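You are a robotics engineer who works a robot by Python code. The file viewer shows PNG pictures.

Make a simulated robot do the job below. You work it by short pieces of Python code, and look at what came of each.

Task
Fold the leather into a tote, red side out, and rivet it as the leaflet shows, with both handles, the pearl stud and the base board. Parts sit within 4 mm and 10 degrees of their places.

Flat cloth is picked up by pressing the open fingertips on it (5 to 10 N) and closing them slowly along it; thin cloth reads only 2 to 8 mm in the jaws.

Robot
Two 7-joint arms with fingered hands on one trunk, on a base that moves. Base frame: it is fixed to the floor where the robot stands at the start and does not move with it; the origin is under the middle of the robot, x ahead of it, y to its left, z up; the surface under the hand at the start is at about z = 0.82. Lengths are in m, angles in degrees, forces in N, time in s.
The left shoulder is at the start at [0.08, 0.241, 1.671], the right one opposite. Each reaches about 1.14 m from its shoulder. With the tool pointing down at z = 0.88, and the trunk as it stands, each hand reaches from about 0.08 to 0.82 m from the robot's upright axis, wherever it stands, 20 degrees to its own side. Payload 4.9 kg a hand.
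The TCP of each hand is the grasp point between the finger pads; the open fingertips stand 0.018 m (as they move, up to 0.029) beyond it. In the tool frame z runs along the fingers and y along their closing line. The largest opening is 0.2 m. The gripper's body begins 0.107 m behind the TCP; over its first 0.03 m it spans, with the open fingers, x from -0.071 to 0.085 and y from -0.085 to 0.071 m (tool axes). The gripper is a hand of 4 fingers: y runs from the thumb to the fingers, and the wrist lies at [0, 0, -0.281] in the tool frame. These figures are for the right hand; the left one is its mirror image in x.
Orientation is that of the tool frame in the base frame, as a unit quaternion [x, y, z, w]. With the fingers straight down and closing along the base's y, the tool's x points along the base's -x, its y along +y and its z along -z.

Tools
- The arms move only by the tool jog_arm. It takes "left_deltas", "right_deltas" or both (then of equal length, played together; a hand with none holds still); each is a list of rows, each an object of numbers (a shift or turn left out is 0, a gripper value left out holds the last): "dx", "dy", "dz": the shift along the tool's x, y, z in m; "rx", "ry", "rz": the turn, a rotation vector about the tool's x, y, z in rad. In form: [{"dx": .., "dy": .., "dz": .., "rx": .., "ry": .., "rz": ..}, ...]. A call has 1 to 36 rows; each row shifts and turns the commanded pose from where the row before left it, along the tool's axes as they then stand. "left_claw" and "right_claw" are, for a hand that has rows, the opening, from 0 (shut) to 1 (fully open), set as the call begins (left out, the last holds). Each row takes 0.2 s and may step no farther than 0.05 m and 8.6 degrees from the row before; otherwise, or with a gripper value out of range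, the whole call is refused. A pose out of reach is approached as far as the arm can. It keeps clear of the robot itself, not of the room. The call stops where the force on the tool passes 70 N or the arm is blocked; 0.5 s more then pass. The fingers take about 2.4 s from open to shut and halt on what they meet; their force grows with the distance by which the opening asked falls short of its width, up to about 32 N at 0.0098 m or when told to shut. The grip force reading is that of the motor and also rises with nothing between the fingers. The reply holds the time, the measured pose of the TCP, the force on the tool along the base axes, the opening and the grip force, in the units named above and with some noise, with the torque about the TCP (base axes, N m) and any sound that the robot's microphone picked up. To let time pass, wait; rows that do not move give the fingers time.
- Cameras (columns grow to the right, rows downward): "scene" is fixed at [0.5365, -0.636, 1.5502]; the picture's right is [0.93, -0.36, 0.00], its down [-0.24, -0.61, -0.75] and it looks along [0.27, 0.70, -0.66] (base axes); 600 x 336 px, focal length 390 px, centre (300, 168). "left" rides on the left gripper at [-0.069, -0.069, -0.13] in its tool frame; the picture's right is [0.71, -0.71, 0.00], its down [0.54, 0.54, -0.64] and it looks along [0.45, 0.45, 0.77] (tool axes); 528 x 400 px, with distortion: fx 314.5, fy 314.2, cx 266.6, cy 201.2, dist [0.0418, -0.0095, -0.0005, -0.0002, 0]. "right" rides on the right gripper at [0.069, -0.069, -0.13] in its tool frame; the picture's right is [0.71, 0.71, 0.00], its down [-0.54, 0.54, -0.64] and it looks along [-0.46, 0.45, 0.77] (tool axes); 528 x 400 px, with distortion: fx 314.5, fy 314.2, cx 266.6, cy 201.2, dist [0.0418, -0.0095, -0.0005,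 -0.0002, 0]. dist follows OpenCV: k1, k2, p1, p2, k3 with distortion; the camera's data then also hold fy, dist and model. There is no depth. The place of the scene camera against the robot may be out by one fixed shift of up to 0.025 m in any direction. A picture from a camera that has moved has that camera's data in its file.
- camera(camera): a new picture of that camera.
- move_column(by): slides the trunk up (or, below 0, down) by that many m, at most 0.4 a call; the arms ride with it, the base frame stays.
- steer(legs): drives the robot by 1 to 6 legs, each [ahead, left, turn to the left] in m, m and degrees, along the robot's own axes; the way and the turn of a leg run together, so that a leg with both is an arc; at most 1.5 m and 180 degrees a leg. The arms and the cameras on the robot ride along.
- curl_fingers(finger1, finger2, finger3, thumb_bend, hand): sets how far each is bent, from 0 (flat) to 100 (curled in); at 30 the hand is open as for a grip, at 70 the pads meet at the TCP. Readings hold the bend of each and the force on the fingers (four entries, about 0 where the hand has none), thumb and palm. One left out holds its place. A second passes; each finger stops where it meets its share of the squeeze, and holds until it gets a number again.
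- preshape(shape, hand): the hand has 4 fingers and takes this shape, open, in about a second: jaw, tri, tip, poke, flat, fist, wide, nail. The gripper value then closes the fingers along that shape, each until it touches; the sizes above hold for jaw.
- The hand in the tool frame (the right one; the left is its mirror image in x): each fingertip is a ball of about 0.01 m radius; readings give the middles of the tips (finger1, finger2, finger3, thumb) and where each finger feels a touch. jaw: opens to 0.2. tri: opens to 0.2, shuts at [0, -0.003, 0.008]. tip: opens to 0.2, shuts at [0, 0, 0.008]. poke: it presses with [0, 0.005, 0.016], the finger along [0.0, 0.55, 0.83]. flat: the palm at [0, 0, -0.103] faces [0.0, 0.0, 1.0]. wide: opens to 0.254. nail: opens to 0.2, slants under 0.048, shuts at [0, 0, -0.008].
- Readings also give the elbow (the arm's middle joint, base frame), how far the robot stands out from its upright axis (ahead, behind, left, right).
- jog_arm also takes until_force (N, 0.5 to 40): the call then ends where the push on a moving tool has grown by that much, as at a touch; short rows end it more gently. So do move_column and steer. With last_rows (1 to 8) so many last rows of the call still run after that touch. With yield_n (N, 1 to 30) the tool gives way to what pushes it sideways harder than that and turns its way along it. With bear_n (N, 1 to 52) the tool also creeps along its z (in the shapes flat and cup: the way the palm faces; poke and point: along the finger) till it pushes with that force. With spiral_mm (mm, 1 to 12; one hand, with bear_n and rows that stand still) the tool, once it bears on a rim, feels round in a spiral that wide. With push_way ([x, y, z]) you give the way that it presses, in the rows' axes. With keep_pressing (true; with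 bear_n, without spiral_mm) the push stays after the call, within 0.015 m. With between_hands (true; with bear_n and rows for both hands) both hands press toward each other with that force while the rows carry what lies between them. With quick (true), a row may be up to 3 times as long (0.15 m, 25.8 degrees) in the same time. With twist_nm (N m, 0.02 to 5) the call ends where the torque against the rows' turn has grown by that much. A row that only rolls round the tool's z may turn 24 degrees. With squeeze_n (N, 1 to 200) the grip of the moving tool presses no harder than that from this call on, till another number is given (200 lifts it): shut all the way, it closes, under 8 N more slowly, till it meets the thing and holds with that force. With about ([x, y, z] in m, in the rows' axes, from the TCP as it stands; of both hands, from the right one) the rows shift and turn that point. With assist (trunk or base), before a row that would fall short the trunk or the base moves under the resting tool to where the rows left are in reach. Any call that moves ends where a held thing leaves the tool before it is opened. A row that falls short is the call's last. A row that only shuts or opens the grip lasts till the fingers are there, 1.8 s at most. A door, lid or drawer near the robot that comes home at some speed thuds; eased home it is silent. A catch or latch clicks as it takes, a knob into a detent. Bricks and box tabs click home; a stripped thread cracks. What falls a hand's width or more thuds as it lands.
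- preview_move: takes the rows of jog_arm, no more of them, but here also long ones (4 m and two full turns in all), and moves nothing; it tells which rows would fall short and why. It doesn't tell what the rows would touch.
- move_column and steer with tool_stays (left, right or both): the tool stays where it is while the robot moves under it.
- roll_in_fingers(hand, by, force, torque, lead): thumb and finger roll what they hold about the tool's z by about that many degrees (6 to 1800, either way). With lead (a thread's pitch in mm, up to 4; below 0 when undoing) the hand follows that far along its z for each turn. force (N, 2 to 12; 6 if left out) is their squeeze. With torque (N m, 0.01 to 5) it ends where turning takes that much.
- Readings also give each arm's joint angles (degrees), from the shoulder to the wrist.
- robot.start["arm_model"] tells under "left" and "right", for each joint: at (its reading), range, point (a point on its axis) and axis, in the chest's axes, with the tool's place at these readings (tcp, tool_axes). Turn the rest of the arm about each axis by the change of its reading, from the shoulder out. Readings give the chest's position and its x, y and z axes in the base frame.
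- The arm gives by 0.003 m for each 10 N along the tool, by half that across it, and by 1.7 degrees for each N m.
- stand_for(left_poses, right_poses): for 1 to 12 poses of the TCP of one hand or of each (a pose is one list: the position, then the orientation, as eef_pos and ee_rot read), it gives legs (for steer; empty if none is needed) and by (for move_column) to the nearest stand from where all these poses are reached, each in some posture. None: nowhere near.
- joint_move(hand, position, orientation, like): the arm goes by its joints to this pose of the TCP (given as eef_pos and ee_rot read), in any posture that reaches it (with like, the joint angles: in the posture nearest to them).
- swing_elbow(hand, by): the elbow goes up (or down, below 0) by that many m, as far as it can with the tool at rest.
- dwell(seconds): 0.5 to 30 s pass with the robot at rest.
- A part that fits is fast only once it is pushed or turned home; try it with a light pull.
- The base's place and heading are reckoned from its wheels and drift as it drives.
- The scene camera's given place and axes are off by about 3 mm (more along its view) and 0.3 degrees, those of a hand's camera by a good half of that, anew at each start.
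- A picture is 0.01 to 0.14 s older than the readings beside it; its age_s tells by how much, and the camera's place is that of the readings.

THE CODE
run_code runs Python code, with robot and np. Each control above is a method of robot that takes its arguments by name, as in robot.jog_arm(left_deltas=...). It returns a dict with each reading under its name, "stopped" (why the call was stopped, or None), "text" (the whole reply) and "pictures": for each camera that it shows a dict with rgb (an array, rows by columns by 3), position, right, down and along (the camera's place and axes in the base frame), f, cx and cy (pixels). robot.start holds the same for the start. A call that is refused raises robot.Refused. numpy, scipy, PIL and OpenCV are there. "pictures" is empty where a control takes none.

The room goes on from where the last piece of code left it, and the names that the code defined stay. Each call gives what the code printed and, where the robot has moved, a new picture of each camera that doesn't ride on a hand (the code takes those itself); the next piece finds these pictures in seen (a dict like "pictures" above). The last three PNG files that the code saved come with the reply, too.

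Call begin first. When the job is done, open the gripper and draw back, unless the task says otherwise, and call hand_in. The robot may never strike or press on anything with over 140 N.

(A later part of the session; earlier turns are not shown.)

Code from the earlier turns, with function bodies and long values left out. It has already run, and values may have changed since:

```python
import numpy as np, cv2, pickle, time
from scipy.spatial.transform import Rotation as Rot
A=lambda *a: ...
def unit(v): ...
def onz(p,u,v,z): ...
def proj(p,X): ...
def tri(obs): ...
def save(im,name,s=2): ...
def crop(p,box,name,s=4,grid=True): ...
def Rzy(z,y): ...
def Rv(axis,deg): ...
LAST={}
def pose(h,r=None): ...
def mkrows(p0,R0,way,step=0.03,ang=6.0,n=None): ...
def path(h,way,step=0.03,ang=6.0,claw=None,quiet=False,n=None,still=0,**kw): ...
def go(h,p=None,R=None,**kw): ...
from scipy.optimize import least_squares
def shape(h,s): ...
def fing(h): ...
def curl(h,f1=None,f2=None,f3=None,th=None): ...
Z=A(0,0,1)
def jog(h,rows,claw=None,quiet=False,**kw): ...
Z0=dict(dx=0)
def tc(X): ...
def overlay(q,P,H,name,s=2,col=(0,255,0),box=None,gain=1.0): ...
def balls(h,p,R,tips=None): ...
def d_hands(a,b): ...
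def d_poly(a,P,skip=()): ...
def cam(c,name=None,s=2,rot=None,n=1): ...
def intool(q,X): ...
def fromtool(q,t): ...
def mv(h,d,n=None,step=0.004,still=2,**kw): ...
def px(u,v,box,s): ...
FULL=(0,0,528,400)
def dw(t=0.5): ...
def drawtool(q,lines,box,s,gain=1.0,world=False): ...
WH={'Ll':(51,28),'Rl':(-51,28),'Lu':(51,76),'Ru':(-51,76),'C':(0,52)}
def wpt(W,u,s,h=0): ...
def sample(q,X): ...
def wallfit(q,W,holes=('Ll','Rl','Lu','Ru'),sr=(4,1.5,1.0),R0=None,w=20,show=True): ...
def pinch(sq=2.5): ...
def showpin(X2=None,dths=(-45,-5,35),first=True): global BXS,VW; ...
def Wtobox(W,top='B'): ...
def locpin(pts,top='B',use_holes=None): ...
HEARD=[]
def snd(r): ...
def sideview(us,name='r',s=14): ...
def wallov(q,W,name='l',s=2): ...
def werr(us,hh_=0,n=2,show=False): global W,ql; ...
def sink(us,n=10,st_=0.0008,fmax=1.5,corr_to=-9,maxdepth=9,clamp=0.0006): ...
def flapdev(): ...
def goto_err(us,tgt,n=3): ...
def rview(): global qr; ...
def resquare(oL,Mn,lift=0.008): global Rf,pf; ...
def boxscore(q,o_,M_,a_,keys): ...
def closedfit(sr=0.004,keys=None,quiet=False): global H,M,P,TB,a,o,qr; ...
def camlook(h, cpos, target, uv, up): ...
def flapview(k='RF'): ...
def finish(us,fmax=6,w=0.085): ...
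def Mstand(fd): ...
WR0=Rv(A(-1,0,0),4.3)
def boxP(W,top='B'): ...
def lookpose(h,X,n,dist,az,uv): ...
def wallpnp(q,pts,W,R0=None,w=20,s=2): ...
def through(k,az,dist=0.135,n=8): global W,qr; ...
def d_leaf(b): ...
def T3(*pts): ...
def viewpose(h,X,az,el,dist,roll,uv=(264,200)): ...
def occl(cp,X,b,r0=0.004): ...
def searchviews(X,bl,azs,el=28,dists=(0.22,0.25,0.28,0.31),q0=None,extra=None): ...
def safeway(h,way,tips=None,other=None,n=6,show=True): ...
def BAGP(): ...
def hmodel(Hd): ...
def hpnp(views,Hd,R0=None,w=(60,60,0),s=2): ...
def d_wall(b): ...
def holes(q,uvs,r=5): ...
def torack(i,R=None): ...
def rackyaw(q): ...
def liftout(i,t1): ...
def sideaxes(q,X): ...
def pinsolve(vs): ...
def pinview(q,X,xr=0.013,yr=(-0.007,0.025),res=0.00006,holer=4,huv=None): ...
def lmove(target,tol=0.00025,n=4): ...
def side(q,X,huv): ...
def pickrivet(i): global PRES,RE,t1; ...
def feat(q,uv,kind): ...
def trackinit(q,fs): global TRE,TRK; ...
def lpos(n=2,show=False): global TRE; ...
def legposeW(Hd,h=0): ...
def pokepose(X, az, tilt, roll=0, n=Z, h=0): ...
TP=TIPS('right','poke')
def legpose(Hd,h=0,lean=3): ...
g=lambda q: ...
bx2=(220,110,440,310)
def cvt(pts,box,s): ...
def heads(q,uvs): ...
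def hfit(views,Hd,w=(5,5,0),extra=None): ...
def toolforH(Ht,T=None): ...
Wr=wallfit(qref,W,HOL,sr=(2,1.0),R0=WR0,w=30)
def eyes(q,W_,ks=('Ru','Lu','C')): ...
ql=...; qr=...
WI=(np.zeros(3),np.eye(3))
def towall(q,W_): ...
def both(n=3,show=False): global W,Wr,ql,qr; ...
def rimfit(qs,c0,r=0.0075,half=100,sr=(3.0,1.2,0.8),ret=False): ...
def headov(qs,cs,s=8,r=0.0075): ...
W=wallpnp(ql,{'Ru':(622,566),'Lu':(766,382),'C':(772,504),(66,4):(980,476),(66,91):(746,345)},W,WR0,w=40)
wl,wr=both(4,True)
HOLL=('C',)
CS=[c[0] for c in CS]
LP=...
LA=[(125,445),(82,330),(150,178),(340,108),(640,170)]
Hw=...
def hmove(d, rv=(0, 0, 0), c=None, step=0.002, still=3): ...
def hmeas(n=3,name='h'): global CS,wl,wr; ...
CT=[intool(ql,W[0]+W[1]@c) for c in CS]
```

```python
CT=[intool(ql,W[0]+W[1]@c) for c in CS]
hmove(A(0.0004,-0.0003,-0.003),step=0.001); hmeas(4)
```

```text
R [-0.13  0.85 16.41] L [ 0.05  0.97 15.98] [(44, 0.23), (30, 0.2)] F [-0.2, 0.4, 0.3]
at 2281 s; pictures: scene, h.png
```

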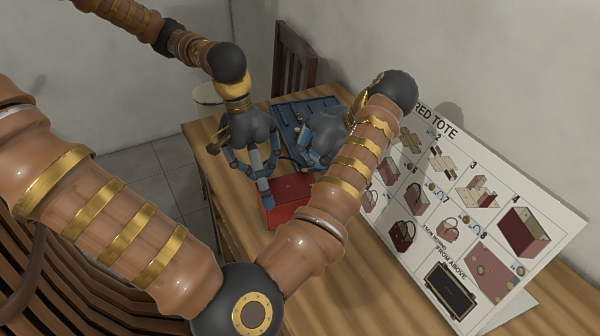

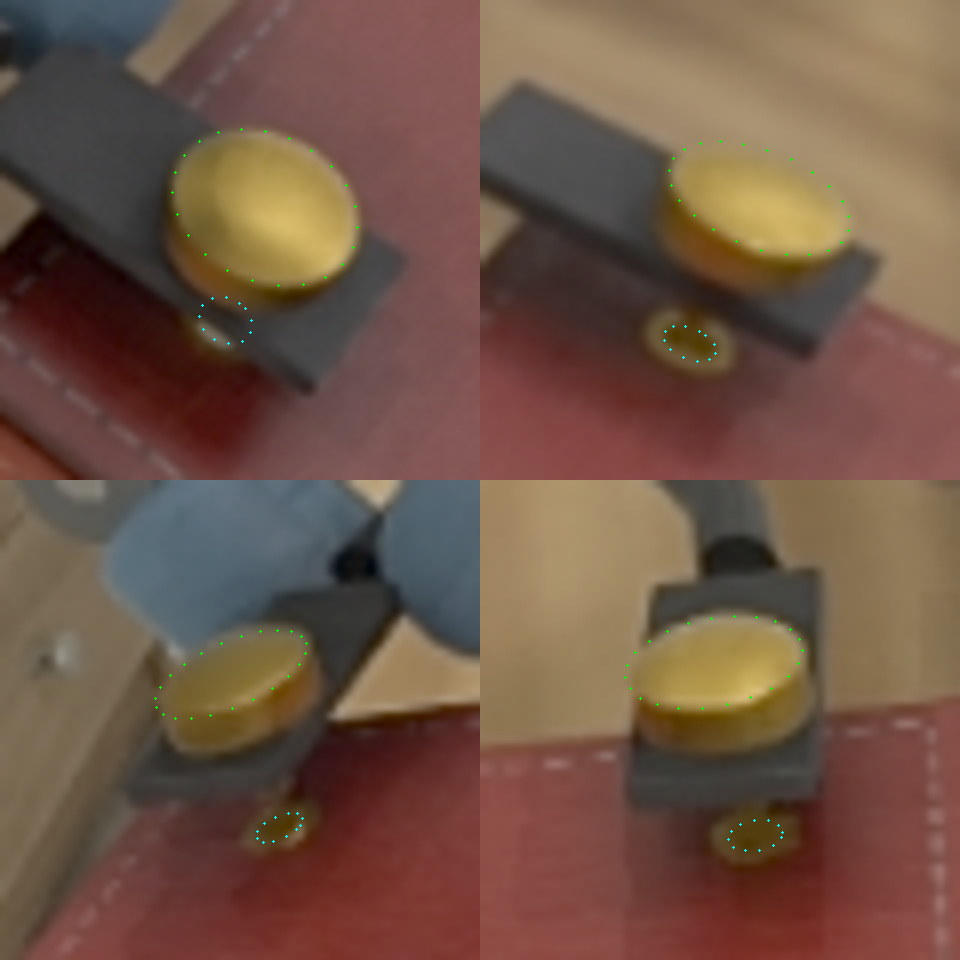

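```python
CT=[0.5*(t+intool(ql,W[0]+W[1]@c)) for t,c in zip(CT,CS)]
def herr(n=2):
    global ql,W
    ql=cam('left',n=n); W=wallfit(ql,W,HOLL,sr=(3,1.0),R0=WR0,w=30,show=False)
    return [(fromtool(ql,t)-W[0])@W[1]-A(u,0.076,0) for t,u in zip(CT,(-0.051,0.051))]
def hservo(h,off=(0,0),tol=0.0002,n=5,gain=0.8,rot=True):
    for it in range(n+1):
        eR,eL=herr(); e=(eR+eL)/2-A(off[0]/1000,off[1]/1000,h/1000); yaw=(eL[1]-eR[1])/0.102
        if (np.hypot(e[0],e[1])<tol and abs(e[2])<0.0005 and abs(yaw)<0.005) or it==n: break
        hmove(-e*gain,(0,0,-yaw*gain if rot and abs(yaw)>0.003 else 0),step=0.001)
    print('h',h,'R',np.round(eR*1000,2),'L',np.round(eL*1000,2),it,LAST['left_ft_force']); return eR,eL
hservo(15.5); hservo(14.2,n=2); hservo(13,n=1); hservo(12,n=1); hmeas(4)
```

```text
h 15.5 R [ 0.19  0.42 16.27] L [ 0.38  0.51 15.88] 5 [0.1, -0.3, 0.4]
h 14.2 R [-0.09  0.21 13.81] L [ 0.1   0.29 13.38] 2 [-0.2, 0.6, -0.4]
h 13 R [-1.27 -0.48 13.06] L [-1.08 -0.4  12.61] 1 [0.2, -0.1, -0.5]
h 12 R [ 0.15 -0.06 12.46] L [ 0.34  0.01 12.02] 1 [0.2, 0.5, -0.5]
R [ 0.43 -0.01 12.51] L [ 0.6   0.51 11.79] [(49, 0.19), (34, 0.3)] F [0.2, 0.5, -0.5]
at 2294 s; pictures: scene, h.png
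```

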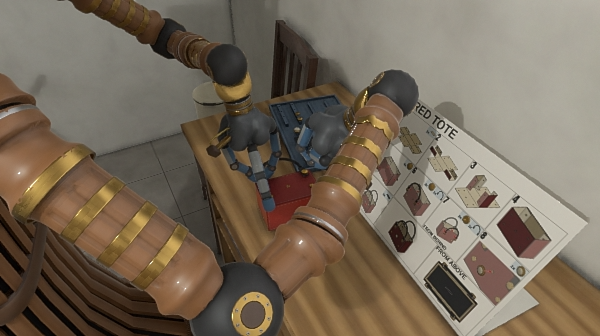

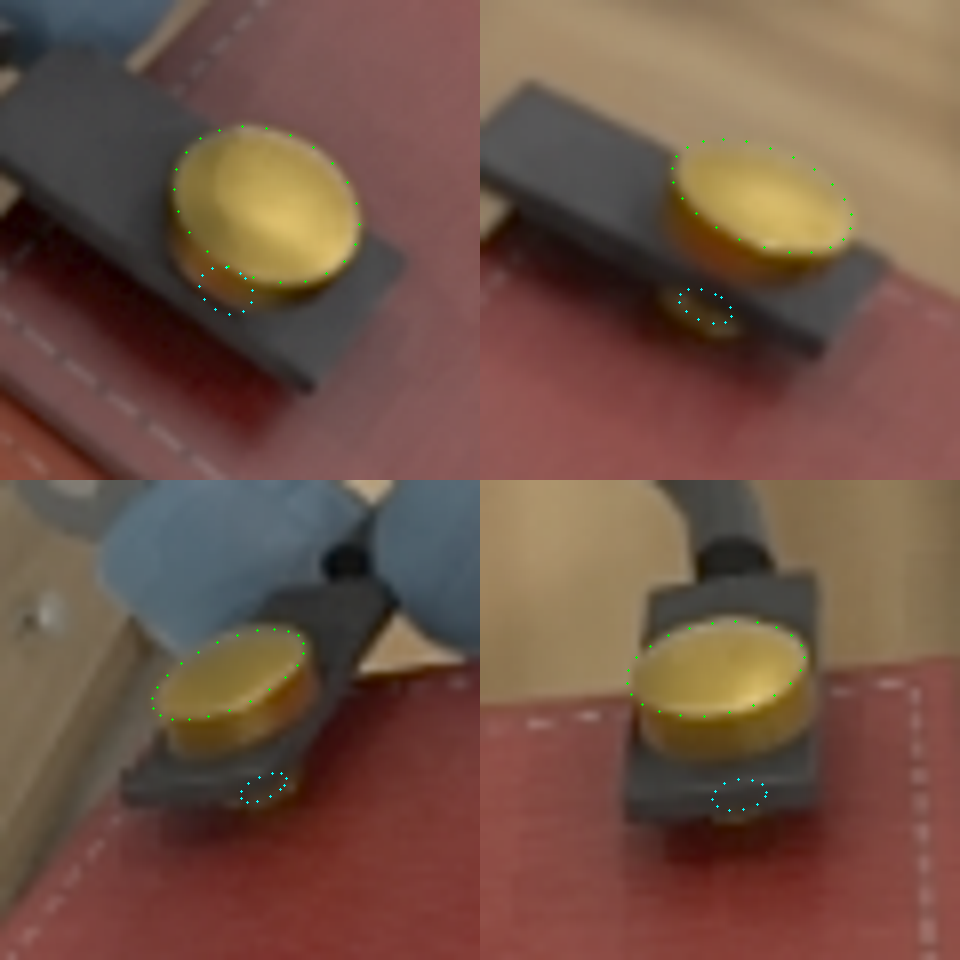

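```python
for h_ in (10.8,9.5):
    hservo(h_,n=1,gain=0.9,rot=False); hmeas(3)
```

```text
h 10.8 R [ 0.22 -0.17 11.77] L [ 0.41 -0.09 11.32] 1 [-0.1, 0.0, -0.4]
R [ 0.48 -0.14 11.91] L [ 0.74  0.55 10.98] [(49, 0.25), (37, 0.15)] F [-0.1, 0.0, -0.4]
h 9.5 R [-0.28  1.09 10.18] L [-0.1   1.14  9.71] 1 [-0.2, 0.3, -0.5]
R [-0.14  0.43 10.46] L [0.4  0.73 9.56] [(46, 0.15), (41, 0.25)] F [-0.2, 0.3, -0.5]
at 2297 s; pictures: scene, h.png
```

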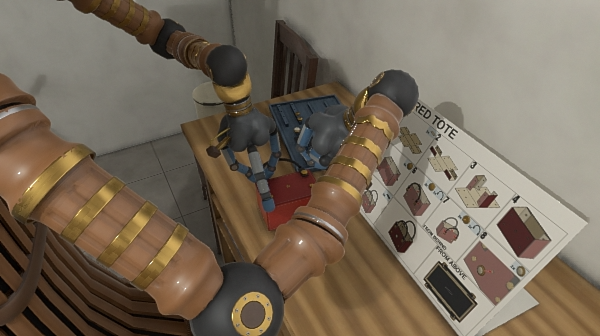

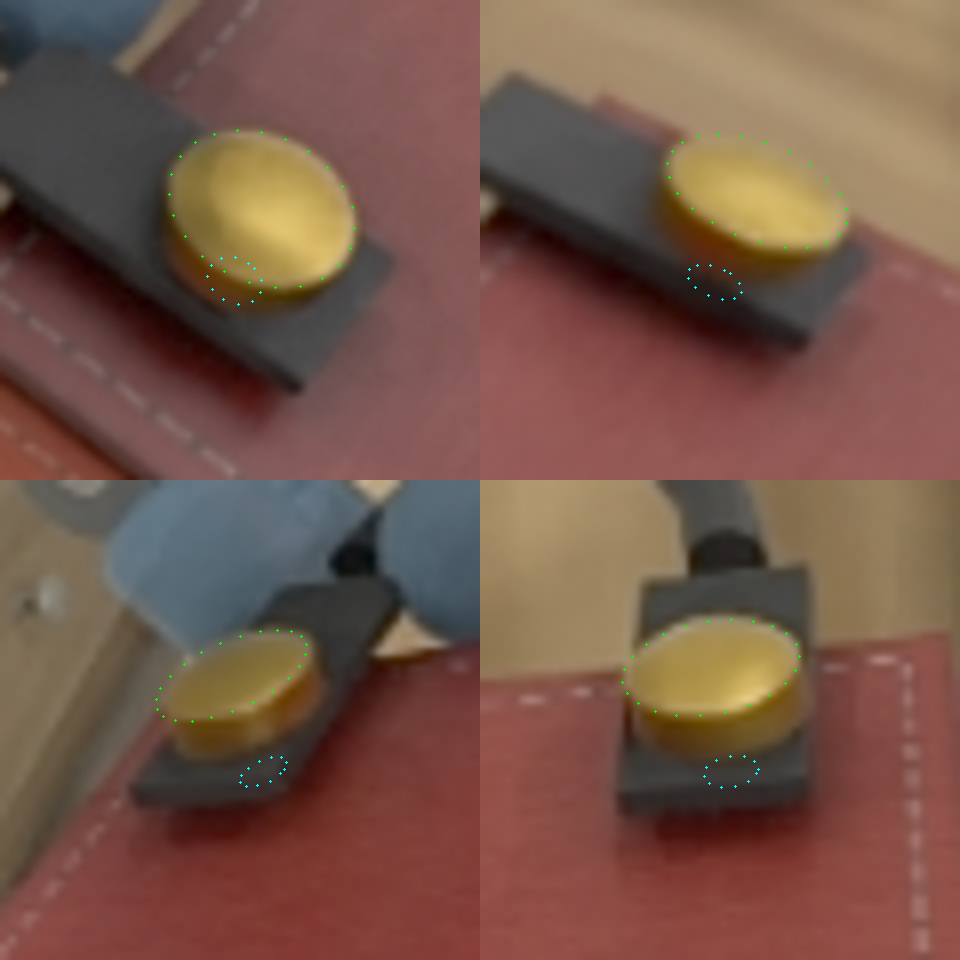

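```python
for h_ in (8.6,7.8):
    hservo(h_,off=(0.1,0.1),n=2,gain=0.8,rot=False); hmeas(3); print(LAST['left_finger forces'],tc(W[0]))
```

```text
h 8.6 R [ 0.67 -0.51  9.26] L [ 0.85 -0.44  8.84] 2 [-0.3, -0.2, -0.8]
R [-0.35 -0.69  9.93] L [ 0.71 -0.24  8.65] [(48, 0.18), (44, 0.21)] F [-0.3, -0.2, -0.8]
[0.0, 11.4, 0.0, 0.0, 11.0, 0.1] [-67.3 133.6  81. ]
h 7.8 R [-0.01  0.35  7.72] L [0.17 0.13 7.24] 1 [0.1, -0.4, -0.3]
R [ 0.49 -0.05  7.71] L [0.62 0.21 7.13] [(50, 0.17), (49, 0.17)] F [0.1, -0.4, -0.3]
[0.0, 11.3, 0.1, 0.1, 11.1, 0.0] [-65.5 134.4  79.8]
at 2301 s; pictures: scene, h.png
```

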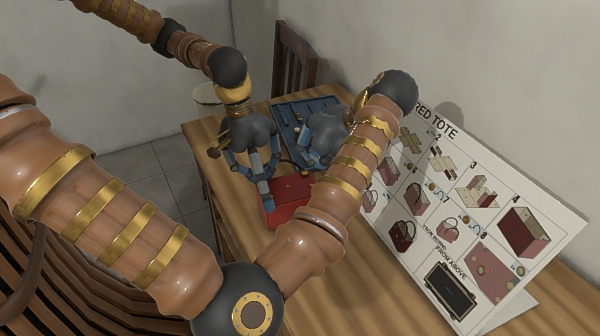

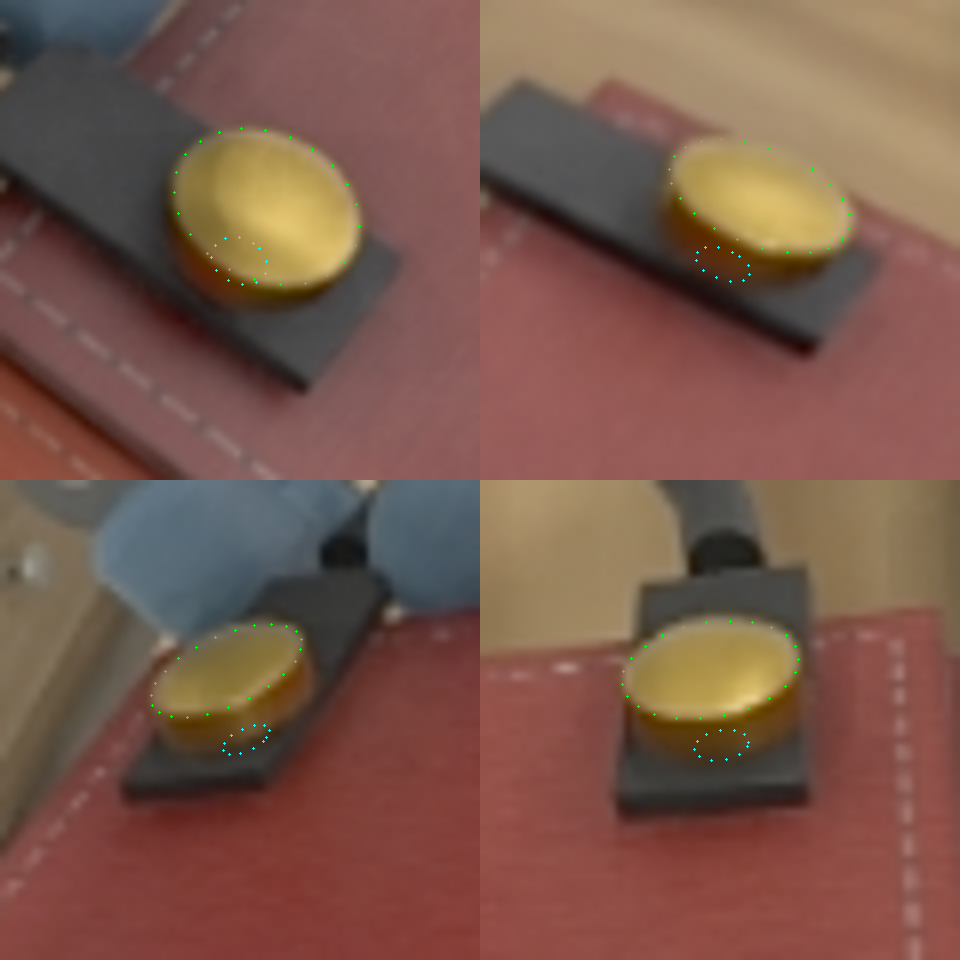

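```python
hmove(A(0,0,-0.0005),step=0.001); print(np.round(np.array(herr())*1000,2))
XL=wpt(Wr,51,76,8.5); PP=pokepose(XL,-38,35,0,W[1][:,2],0.05)
p0,R0=pose('right'); pm=A(0.77,-0.16,1.06); Rm1=Rzy(A(-0.2,0.35,-0.9),R0[:,1]); ang_=[60,120]
for sg in (1,-1):
    Rm2=Rv(Rm1[:,2],sg*80)@Rm1; way=[(pm,Rm1),(pm,Rm2),(pm,PP[1]),(PP[0]+A(0.01,-0.04,0.03),PP[1]),PP]; r=safeway('right',way,tips=TP)
    if r[0]<1 and min(r[1:])>15: break
else: raise SystemExit('no way')
path('right',way[:3],step=0.025,ang=7); shape('right','poke'); fing('right'); path('right',way[3:],step=0.012,ang=5,still=3); print(LAST['right_joint angles'])
qr=cam('right','r',2,n=3); ql=cam('left','l',2,n=3)
```

```text
[[0.1  0.24 7.04]
 [0.29 0.03 6.61]]
ik,table,bag,leaf,hands [  0. 128.  60.  83.  40.] [ 34.  58. -79.  87.  92. -99.  90.]
right t 2310.2 p [ 0.7714 -0.1589  1.0635] z [-0.459  0.35  -0.817] y [ 0.646 -0.5   -0.577] F [0.0, -0.8, 0.3] w 0.0 gf 0.0 stop: None
right poke w 0.0 gf 0.1 bend [76.0, 75.0, 76.0, 82.0] tips [[0.0319, 0.0, -0.0378], [0.0001, 0.0313, -0.0359], [-0.0331, 0.0005, -0.038], [-0.0002, 0.0043, 0.0059]] ff [0.0, 0.0, 0.0, 0.0, 0.0, 0.1]
right t 2316.4 p [0.8061 0.029  0.9723] z [-0.45   0.349 -0.822] y [ 0.646 -0.507 -0.57 ] F [0.1, 0.4, 0.1] w 0.0 gf 0.2 stop: None
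[35.8, 69.5, -93.3, 88.6, 104.2, -86.1, 89.4]
at 2316 s; pictures: scene, r.png, l.png
```

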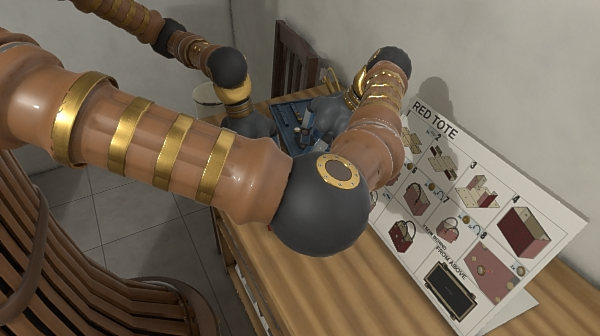

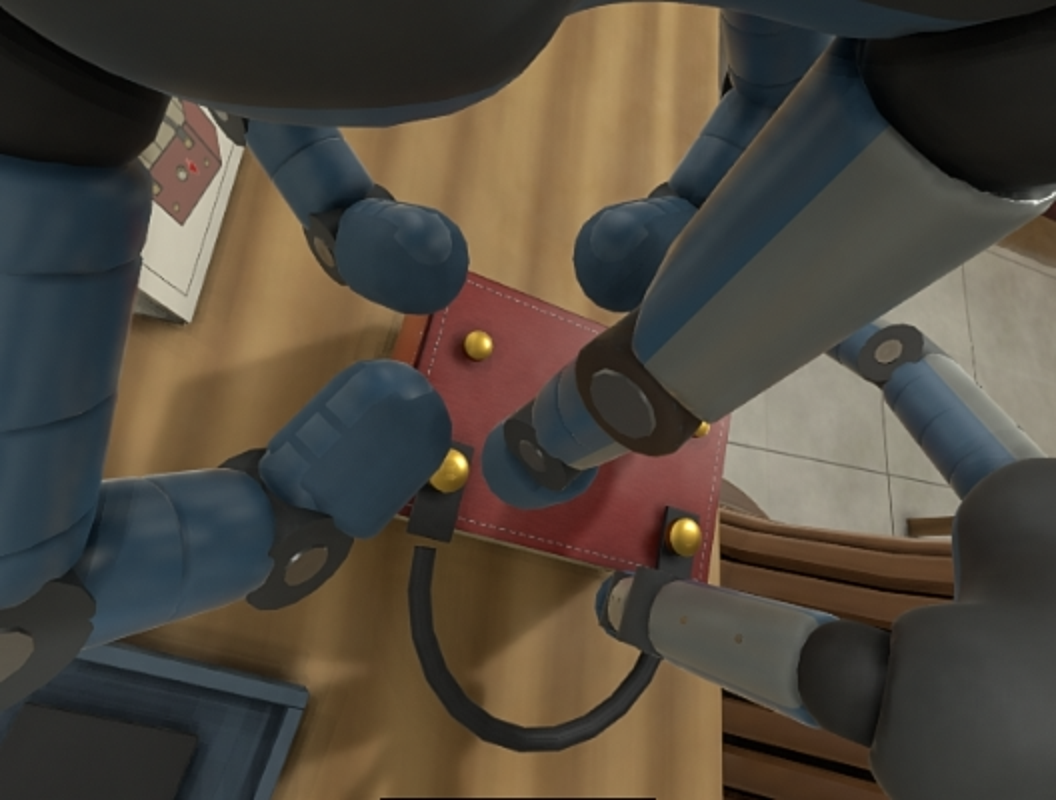

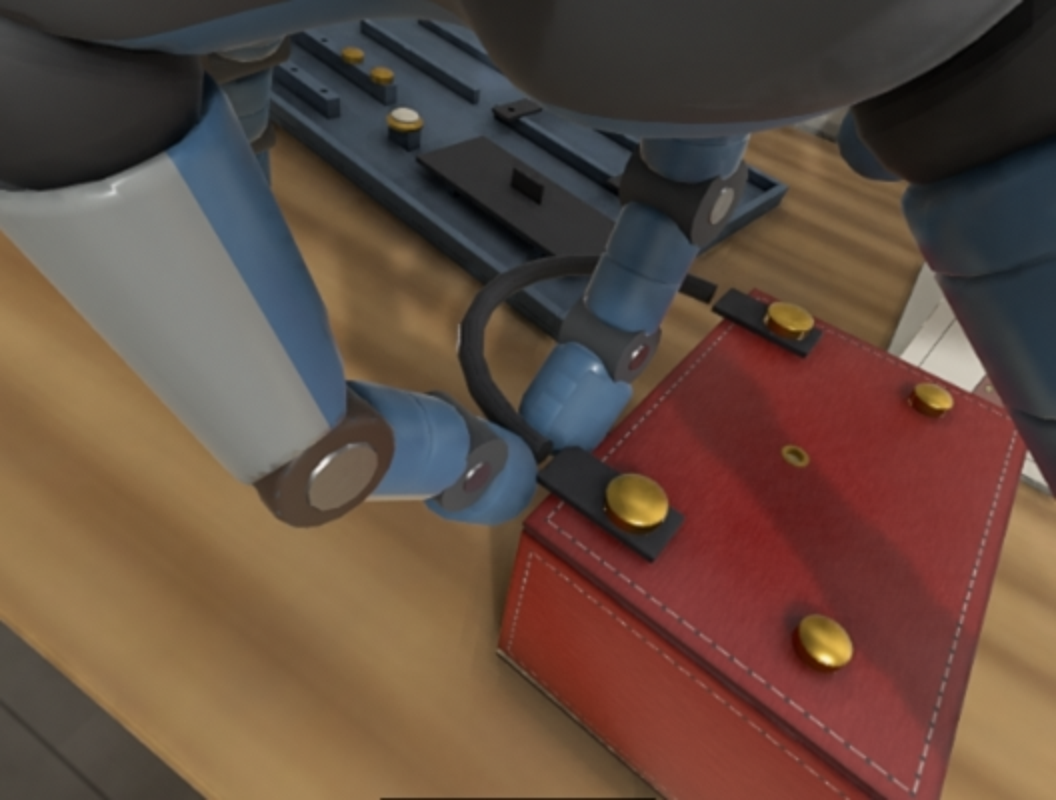

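```python
PK=A(LAST['right_fingertips'][3]); print((proj(qr,fromtool(qr,PK))+0.5)*2)
Xh=onz(qr,*px(448,470,FULL,2),XL[2]-0.001); print(Xh,XL,wpt(W,51,76,8.5)); XL=Xh+Z*0.001
PP=pokepose(XL,-38,35,0,W[1][:,2],0.009); b=balls('right',*PP); print(d_hands(b,balls('left',*pose('left'))),d_poly(b,BAGP(),skip=('th.tip','th.2')))
go('right',*PP,step=0.006,still=3,until_force=3)
qr=cam('right',n=3); ql=cam('left',n=3); Xb=fromtool(qr,PK); overlay(qr,{},{'b':Xb,'x':XL},'r',2); overlay(ql,{},{'b':Xb+wpt(W,51,76,8.5)-XL,'x':wpt(W,51,76,8.5)},'l',5,box=(330,90,470,210))
```

```text
[524.2393 447.1133]
[0.8034 0.0294 0.9047] [0.8028 0.0291 0.9057] [0.8034 0.0272 0.9024]
(38, 'th.1', 'f2.0') (31, 'f2.1', 'B')
right t 2319.2 p [0.8079 0.0297 0.9307] z [-0.448  0.36  -0.818] y [ 0.64  -0.509 -0.575] F [0.1, 0.5, -0.3] w 0.0 gf 0.1 stop: None
at 2319 s; pictures: scene, r.png, l.png
```

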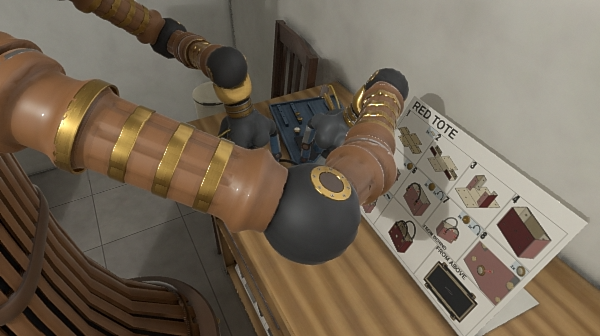

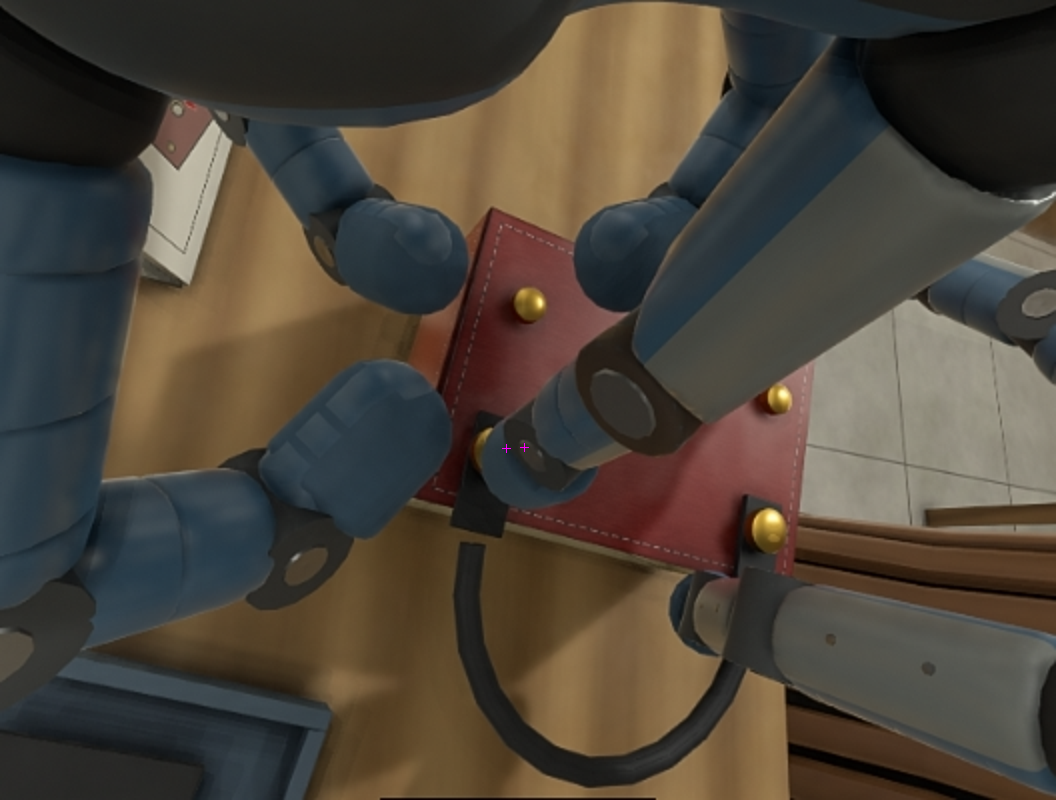

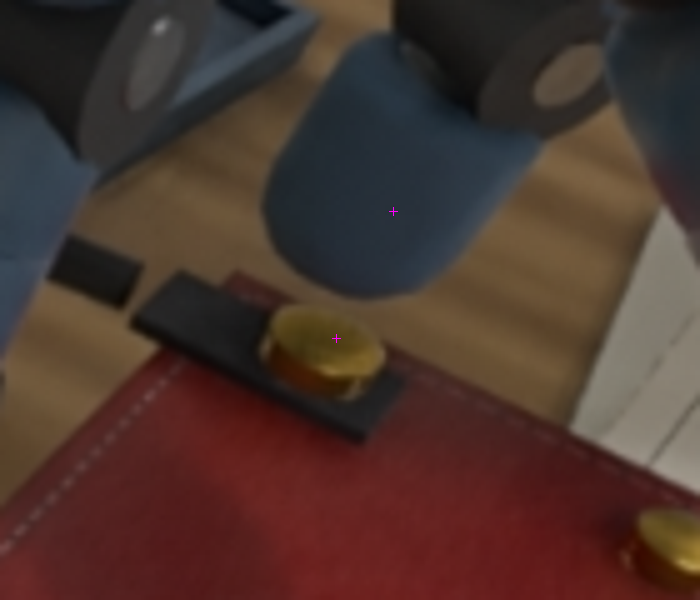

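```python
nH=len(HEARD)
def rpress(n_,fmax=10,maxd=0.02,h='right'):
    dw(1.0); F0_=A(LAST[h+'_ft_force']); k0=len(HEARD); d=0; f=0
    while d<maxd:
        s_=0.001 if f<1 else 0.0007; mv(h,-n_*s_,n=1,still=3,quiet=True); d+=s_; F=A(LAST[h+'_ft_force'])-F0_; f=LAST[h+'_finger forces'][4]
        if f>0.4 or F[2]>1.5: print(round(d*1000,1),np.round(F,1),LAST[h+'_finger forces'],'L',LAST['left_ft_force'])
        if len(HEARD)>k0 or max(f,F[2])>fmax: break
    return len(HEARD)>k0
mv('right',-W[1][:,1]*0.002,n=1,quiet=True)
print(rpress(W[1][:,2])); ql=cam('left','l',2,n=3)
```

```text
4.0 [ 0.3 -1.5  2. ] [0.1, 0.0, 0.1, 0.0, 0.0, 0.0] L [0.6, 0.8, 0.3]
8.0 [ 0.2 -1.7  0.9] [0.0, 0.0, 0.0, 0.0, 0.5, 0.1] L [0.5, -0.3, 0.0]
10.0 [ 1.  -0.7  1.2] [0.0, 0.0, 0.1, 0.1, 0.6, 0.0] L [-0.5, 0.2, -0.7]
11.0 [ 0.1 -0.1  1.8] [0.0, 0.1, 0.0, 0.0, 1.3, 0.1] L [-0.1, 0.5, -0.4]
11.7 [ 0.5 -0.1  2. ] [0.0, 0.1, 0.1, 0.0, 1.2, 0.0] L [-0.2, -0.4, 0.0]
   >> heard: snap
12.4 [0.2 0.2 2.8] [0.1, 0.0, 0.0, 0.1, 2.6, 0.0] L [-0.2, 0.2, -0.8]
True
at 2333 s; pictures: scene, l.png
```

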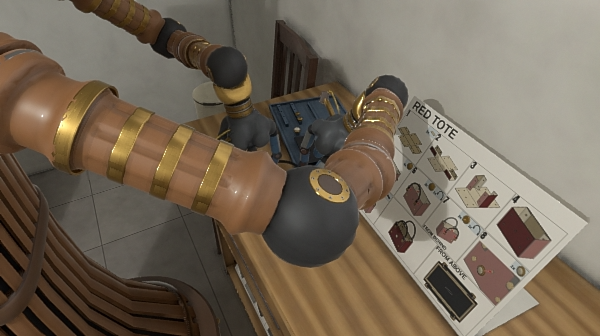

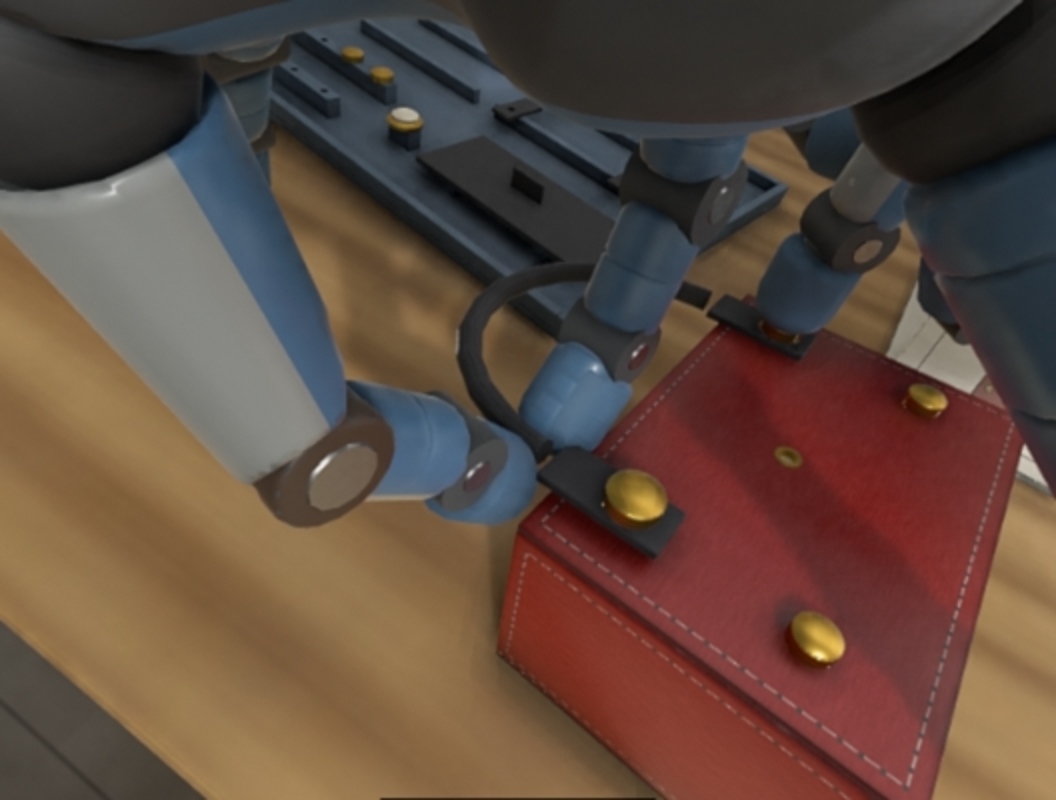

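```python
for i in range(2): mv('right',-W[1][:,2]*0.0007,n=1,still=3,quiet=True); print(LAST['right_finger forces'])
jog('left',[Z0]*2,squeeze_n=3,quiet=True); dw(0.5); curl('left',0,65,0,65); fing('left'); q1=cam('left',n=2)
if LAST['left_finger forces'][1]+LAST['left_finger forces'][4]>0.6: curl('left',0,63,0,63); fing('left')
mv('left',Z*0.03+A(0,0.004,0),step=0.004,quiet=True); ql=cam('left','l',2,n=3); qr=cam('right','r',2,n=3); print(LAST['right_finger forces'])
```

```text
[0.1, 0.0, 0.1, 0.1, 5.6, 0.0]
[0.0, 0.0, 0.0, 0.0, 7.5, 0.0]
left fingers w 0.1261 gf 0.1 bend [7.0, 68.0, 2.0, 67.0] tips [[-0.1396, -0.0001, -0.0103], [0.0002, 0.016, 0.0085], [0.1409, -0.0005, -0.0102], [-0.0004, -0.0169, 0.0071]] ff [0.0, 0.0, 0.0, 0.0, 0.1, 0.0]
   >> heard: pop
[0.1, 0.0, 0.0, 0.1, 7.1, 0.0]
at 2341 s; pictures: scene, l.png, r.png
```

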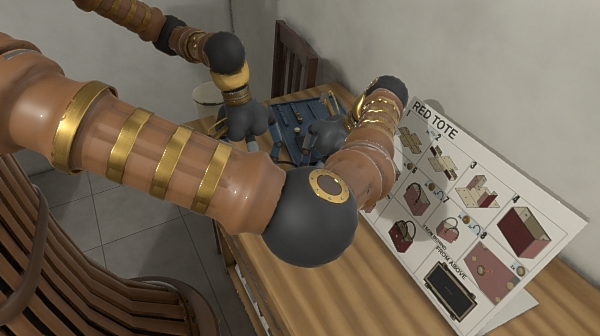

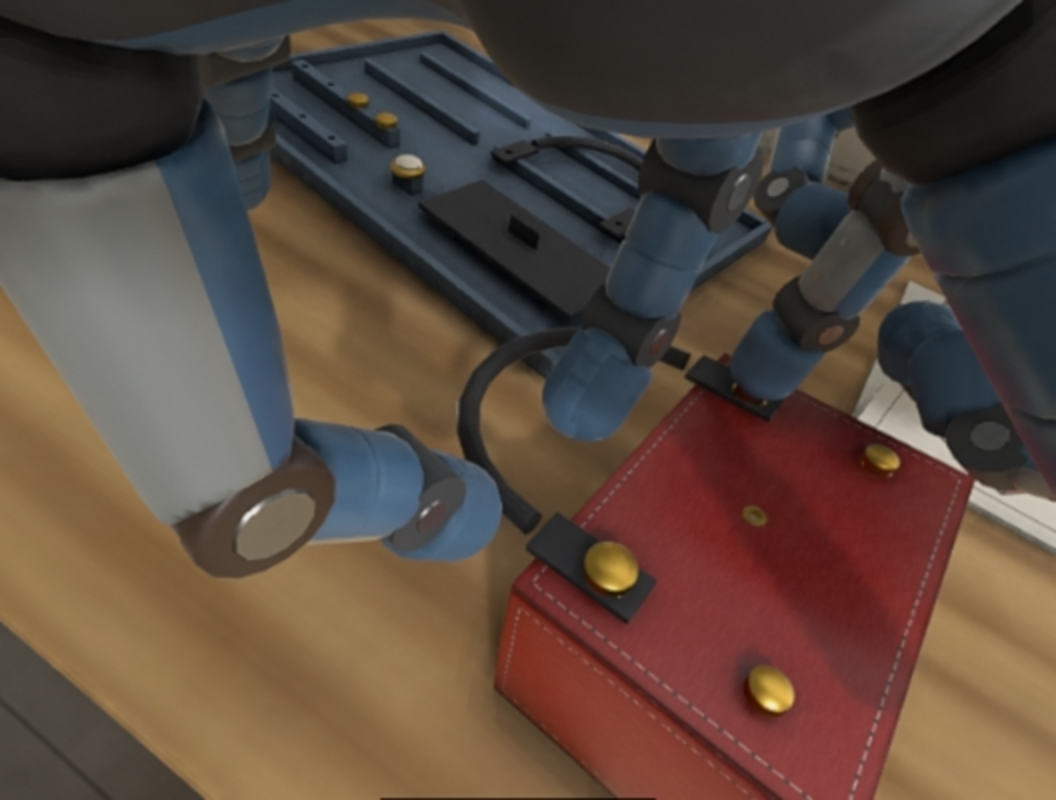

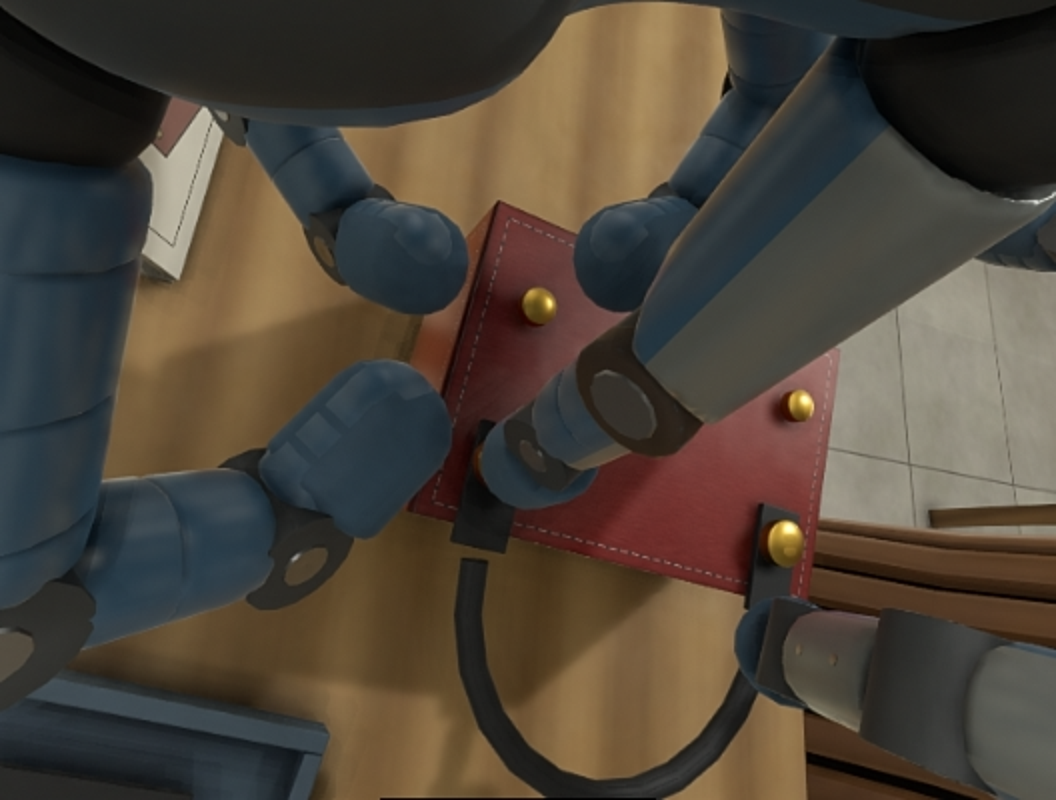

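```python
print(HEARD)
for i in range(6):
    mv('right',W[1][:,2]*0.0005,n=1,still=3,quiet=True); f=LAST['right_finger forces'][4]; print(f)
    if f<2.8: break
ql=cam('left',n=5); W=wallfit(ql,W,('C',),sr=(4,2,1.0),R0=WR0,w=10); print(W[1]); crop(ql,(230,160,500,400),'l',4); print(HEARD[-3:]); save(g(q1),'h',3)
```

```text
[(1372.1, 'heard: snap'), (1556.1, 'heard: snap'), (1790.6, 'heard: snap'), (2333.3, 'heard: snap'), (2340.9, 'heard: pop')]
4.7
5.5
3.1
2.7
wall [-63.3 135.8  79.7] n [0.005 0.102 0.995] segs 39 holes ['C'] med 0.03 p90 0.08
[[ 1.      0.0006  0.0049]
 [-0.0011  0.9948  0.1016]
 [-0.0048 -0.1016  0.9948]]
[(1790.6, 'heard: snap'), (2333.3, 'heard: snap'), (2340.9, 'heard: pop')]
at 2346 s; pictures: scene, l.png, h.png
```

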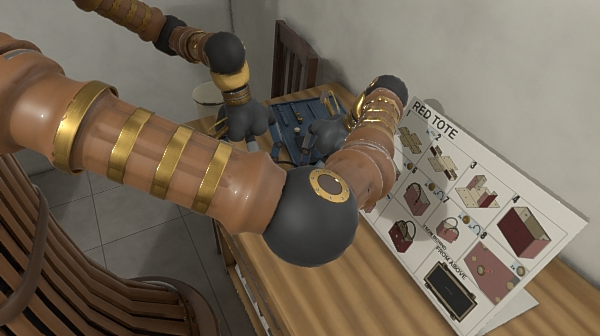

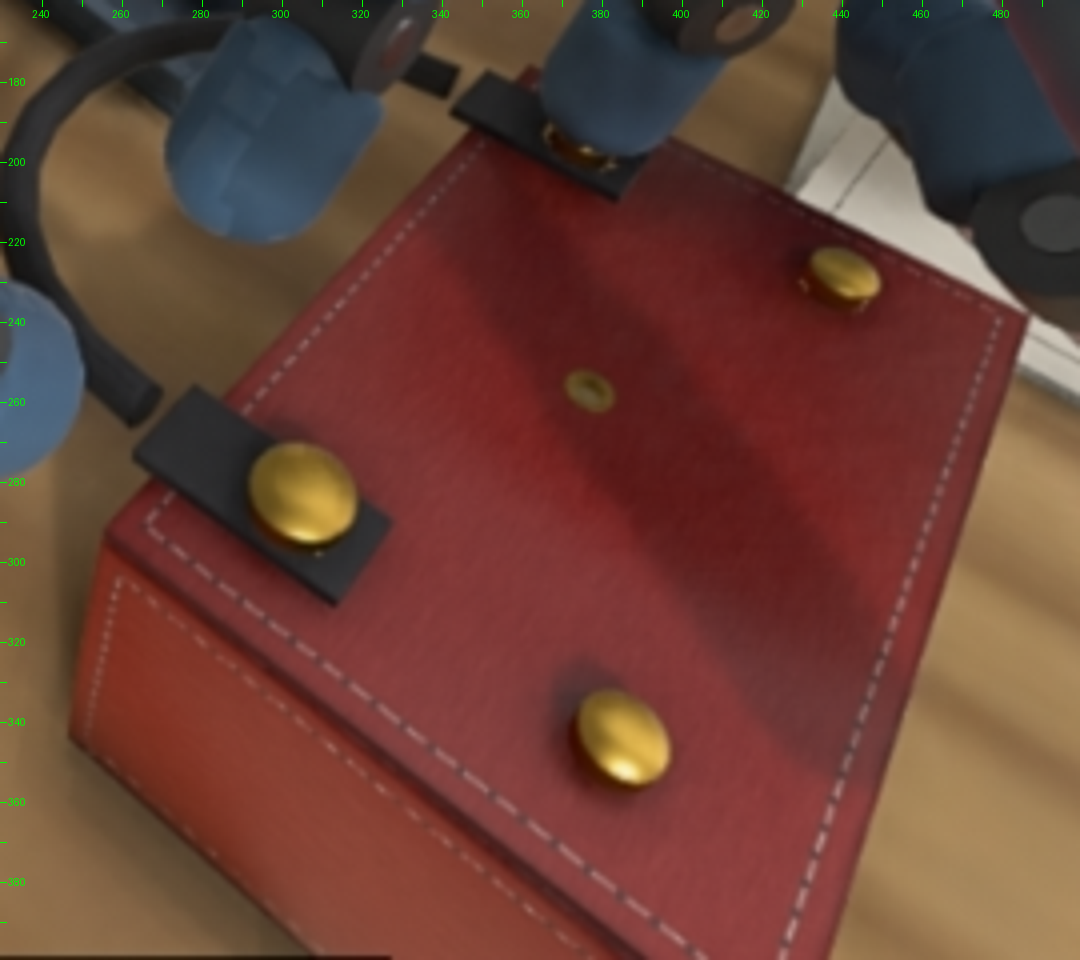

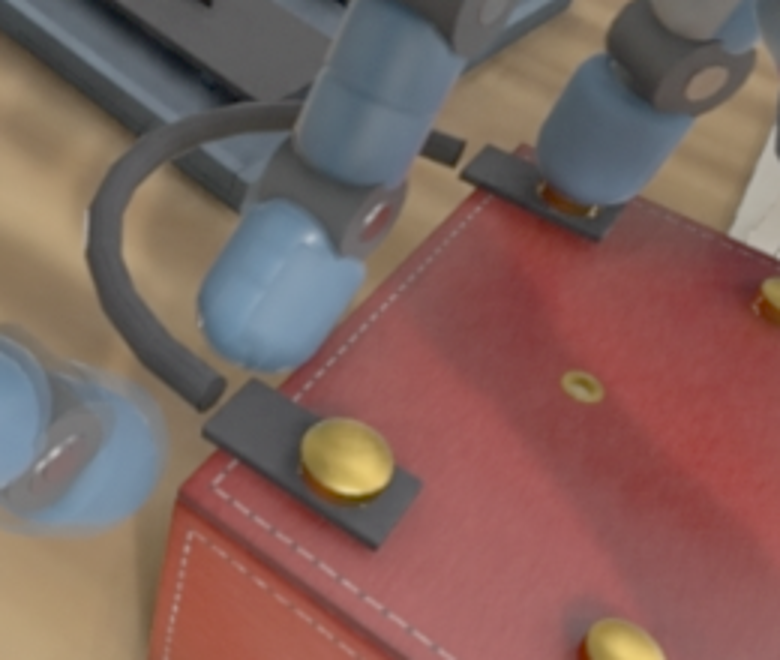

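```python
def hstate(q=None):
    global ql,W
    ql=q or cam('left',n=3); W=wallfit(ql,W,('C',),sr=(3,1.0),R0=WR0,w=10,show=False); w_=towall(ql,W)
    # apparent place of the arch at its outer left, on the plane of the tube
    out=[]
    for t in (2.3,1.95):
        c=A(51*np.cos(t),76+28+55*np.sin(t),1.5)/1000; e=unit(A(55*np.cos(t),51*np.sin(t),0)); ww=np.arange(-0.014,0.014,0.0001); v=sample(w_,(c+ww[:,None]*e)[None])[0][:,0]; wt=np.clip(np.percentile(v,80)*0.6-v,0,None); out.append(round(1000*(wt*ww).sum()/wt.sum(),2))
    return out,round(np.degrees(np.arcsin(W[1][1,2])),2)
for i in range(12):
    mv('right',W[1][:,2]*0.0006,n=1,still=3,quiet=True); print(i,LAST['right_finger forces'][4],hstate())
crop(ql,(230,160,500,400),'l',4); print(HEARD[-2:])
```

```text
0 1.5 ([np.float64(-0.93), np.float64(-1.22)], np.float64(5.92))
1 0.8 ([np.float64(-0.88), np.float64(-1.2)], np.float64(6.04))
2 0.3 ([np.float64(-0.8), np.float64(-1.45)], np.float64(5.78))
3 0.3 ([np.float64(-0.54), np.float64(-1.16)], np.float64(5.84))
4 0.0 ([np.float64(-0.19), np.float64(-0.8)], np.float64(5.81))
5 0.0 ([np.float64(-0.2), np.float64(-0.84)], np.float64(5.8))
6 0.1 ([np.float64(-0.18), np.float64(-0.88)], np.float64(5.8))
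7 0.1 ([np.float64(-0.17), np.float64(-0.87)], np.float64(5.8))
8 0.1 ([np.float64(-0.19), np.float64(-0.84)], np.float64(5.85))
9 0.0 ([np.float64(-0.15), np.float64(-0.86)], np.float64(5.84))
10 0.0 ([np.float64(-0.17), np.float64(-0.84)], np.float64(5.84))
11 0.1 ([np.float64(-0.16), np.float64(-0.86)], np.float64(5.83))
[(2333.3, 'heard: snap'), (2340.9, 'heard: pop')]
at 2358 s; pictures: scene, l.png
```

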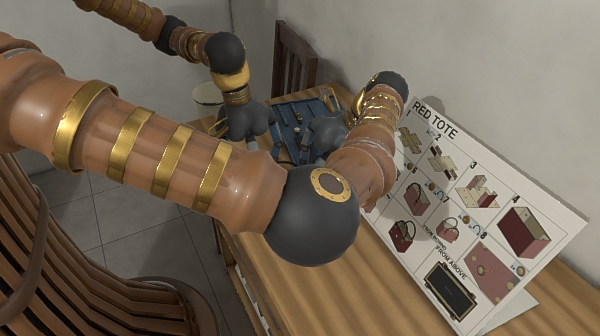

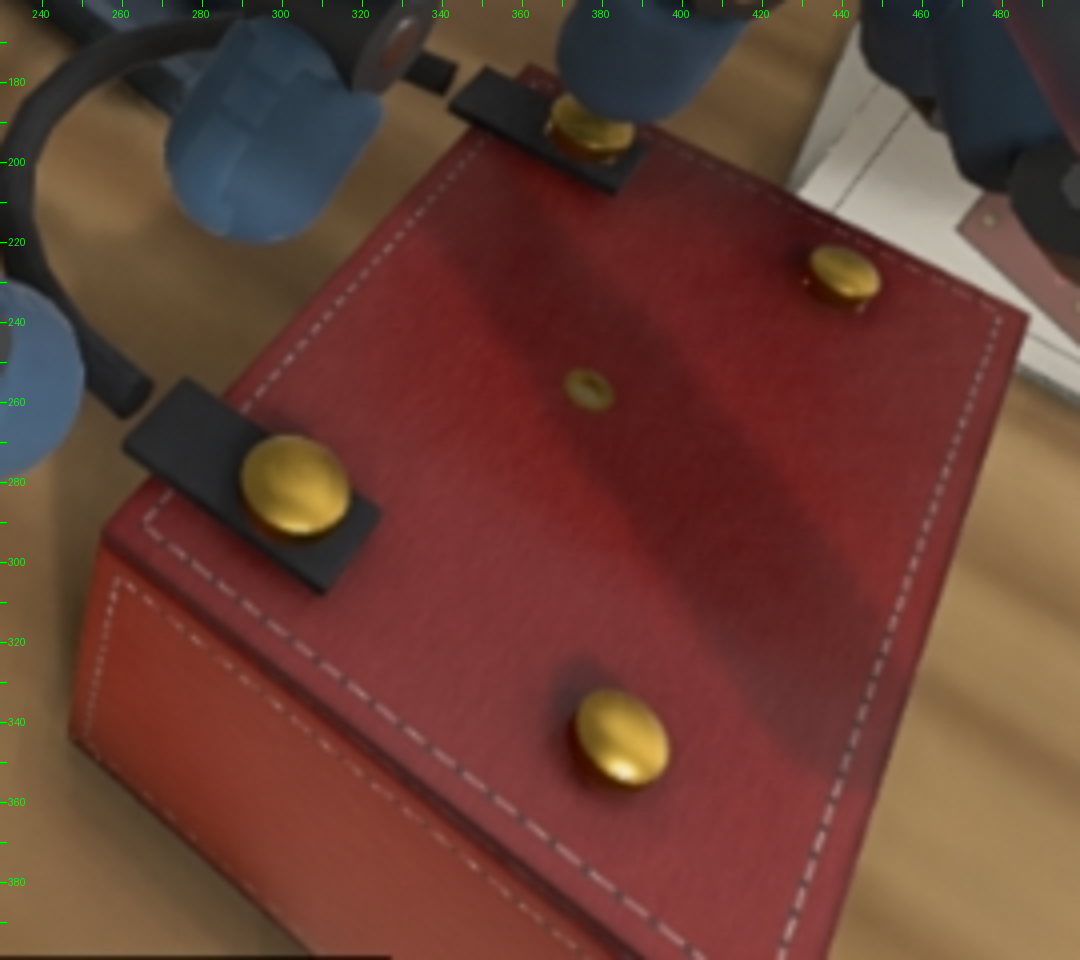

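```python
mv('right',Z*0.04,step=0.01,quiet=True)
p0,R0=pose('left'); pW=A(0.69,0.23,0.98); RW=Rzy(A(0.1,-0.25,-1),A(0.5,-0.87,0)); way=[(p0+A(-0.01,0.04,0.04),R0),(pW,RW)]; r=safeway('left',way); assert r[0]<1 and r[4]>15
path('left',way,step=0.02,ang=6,still=2)
XR=wpt(W,-51,76.5,10)+(XL-wpt(W,51,76,8.5))*[0.5,0.5,1]; print(XR)
PP=pokepose(XR,-55,15,0,W[1][:,2],0.03); r=safeway('right',[PP]); b=balls('right',*pokepose(XR,-55,15,0,W[1][:,2],-0.003)); print(d_poly(b,BAGP(),skip=('th.tip','th.2')),d_hands(b,balls('left',*pose('left'))))
assert r[0]<1 and r[4]>15
go('right',*PP,step=0.015,ang=5,still=3); qr=cam('right',n=3); overlay(qr,{},{'b':fromtool(qr,PK),'x':XR},'r',2); ql=cam('left','l',2,n=3)
```

```text
ik,table,bag,leaf,hands [  0.  97.  34. 223.  40.] [  67.   66. -104.  136.   63.  -83.   10.]
left t 2363.1 p [0.6878 0.23   0.9812] z [ 0.097 -0.239 -0.966] y [ 0.488 -0.835  0.255] F [0.1, 0.0, -0.2] w 0.1273 gf 0.0 stop: None
[0.7016 0.0309 0.9074]
ik,table,bag,leaf,hands [  0. 116.  43.  98.  72.] [  43.   72. -103.  119.   79.  -77.  133.]
(23, 'f2.1', 'B') (64, 'cam', 'f2.0')
right t 2365.4 p [0.7002 0.0349 0.9544] z [-0.144  0.214 -0.966] y [ 0.553 -0.792 -0.258] F [-0.1, -0.7, -0.3] w 0.0 gf 0.1 stop: None
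at 2365 s; pictures: scene, r.png, l.png
```

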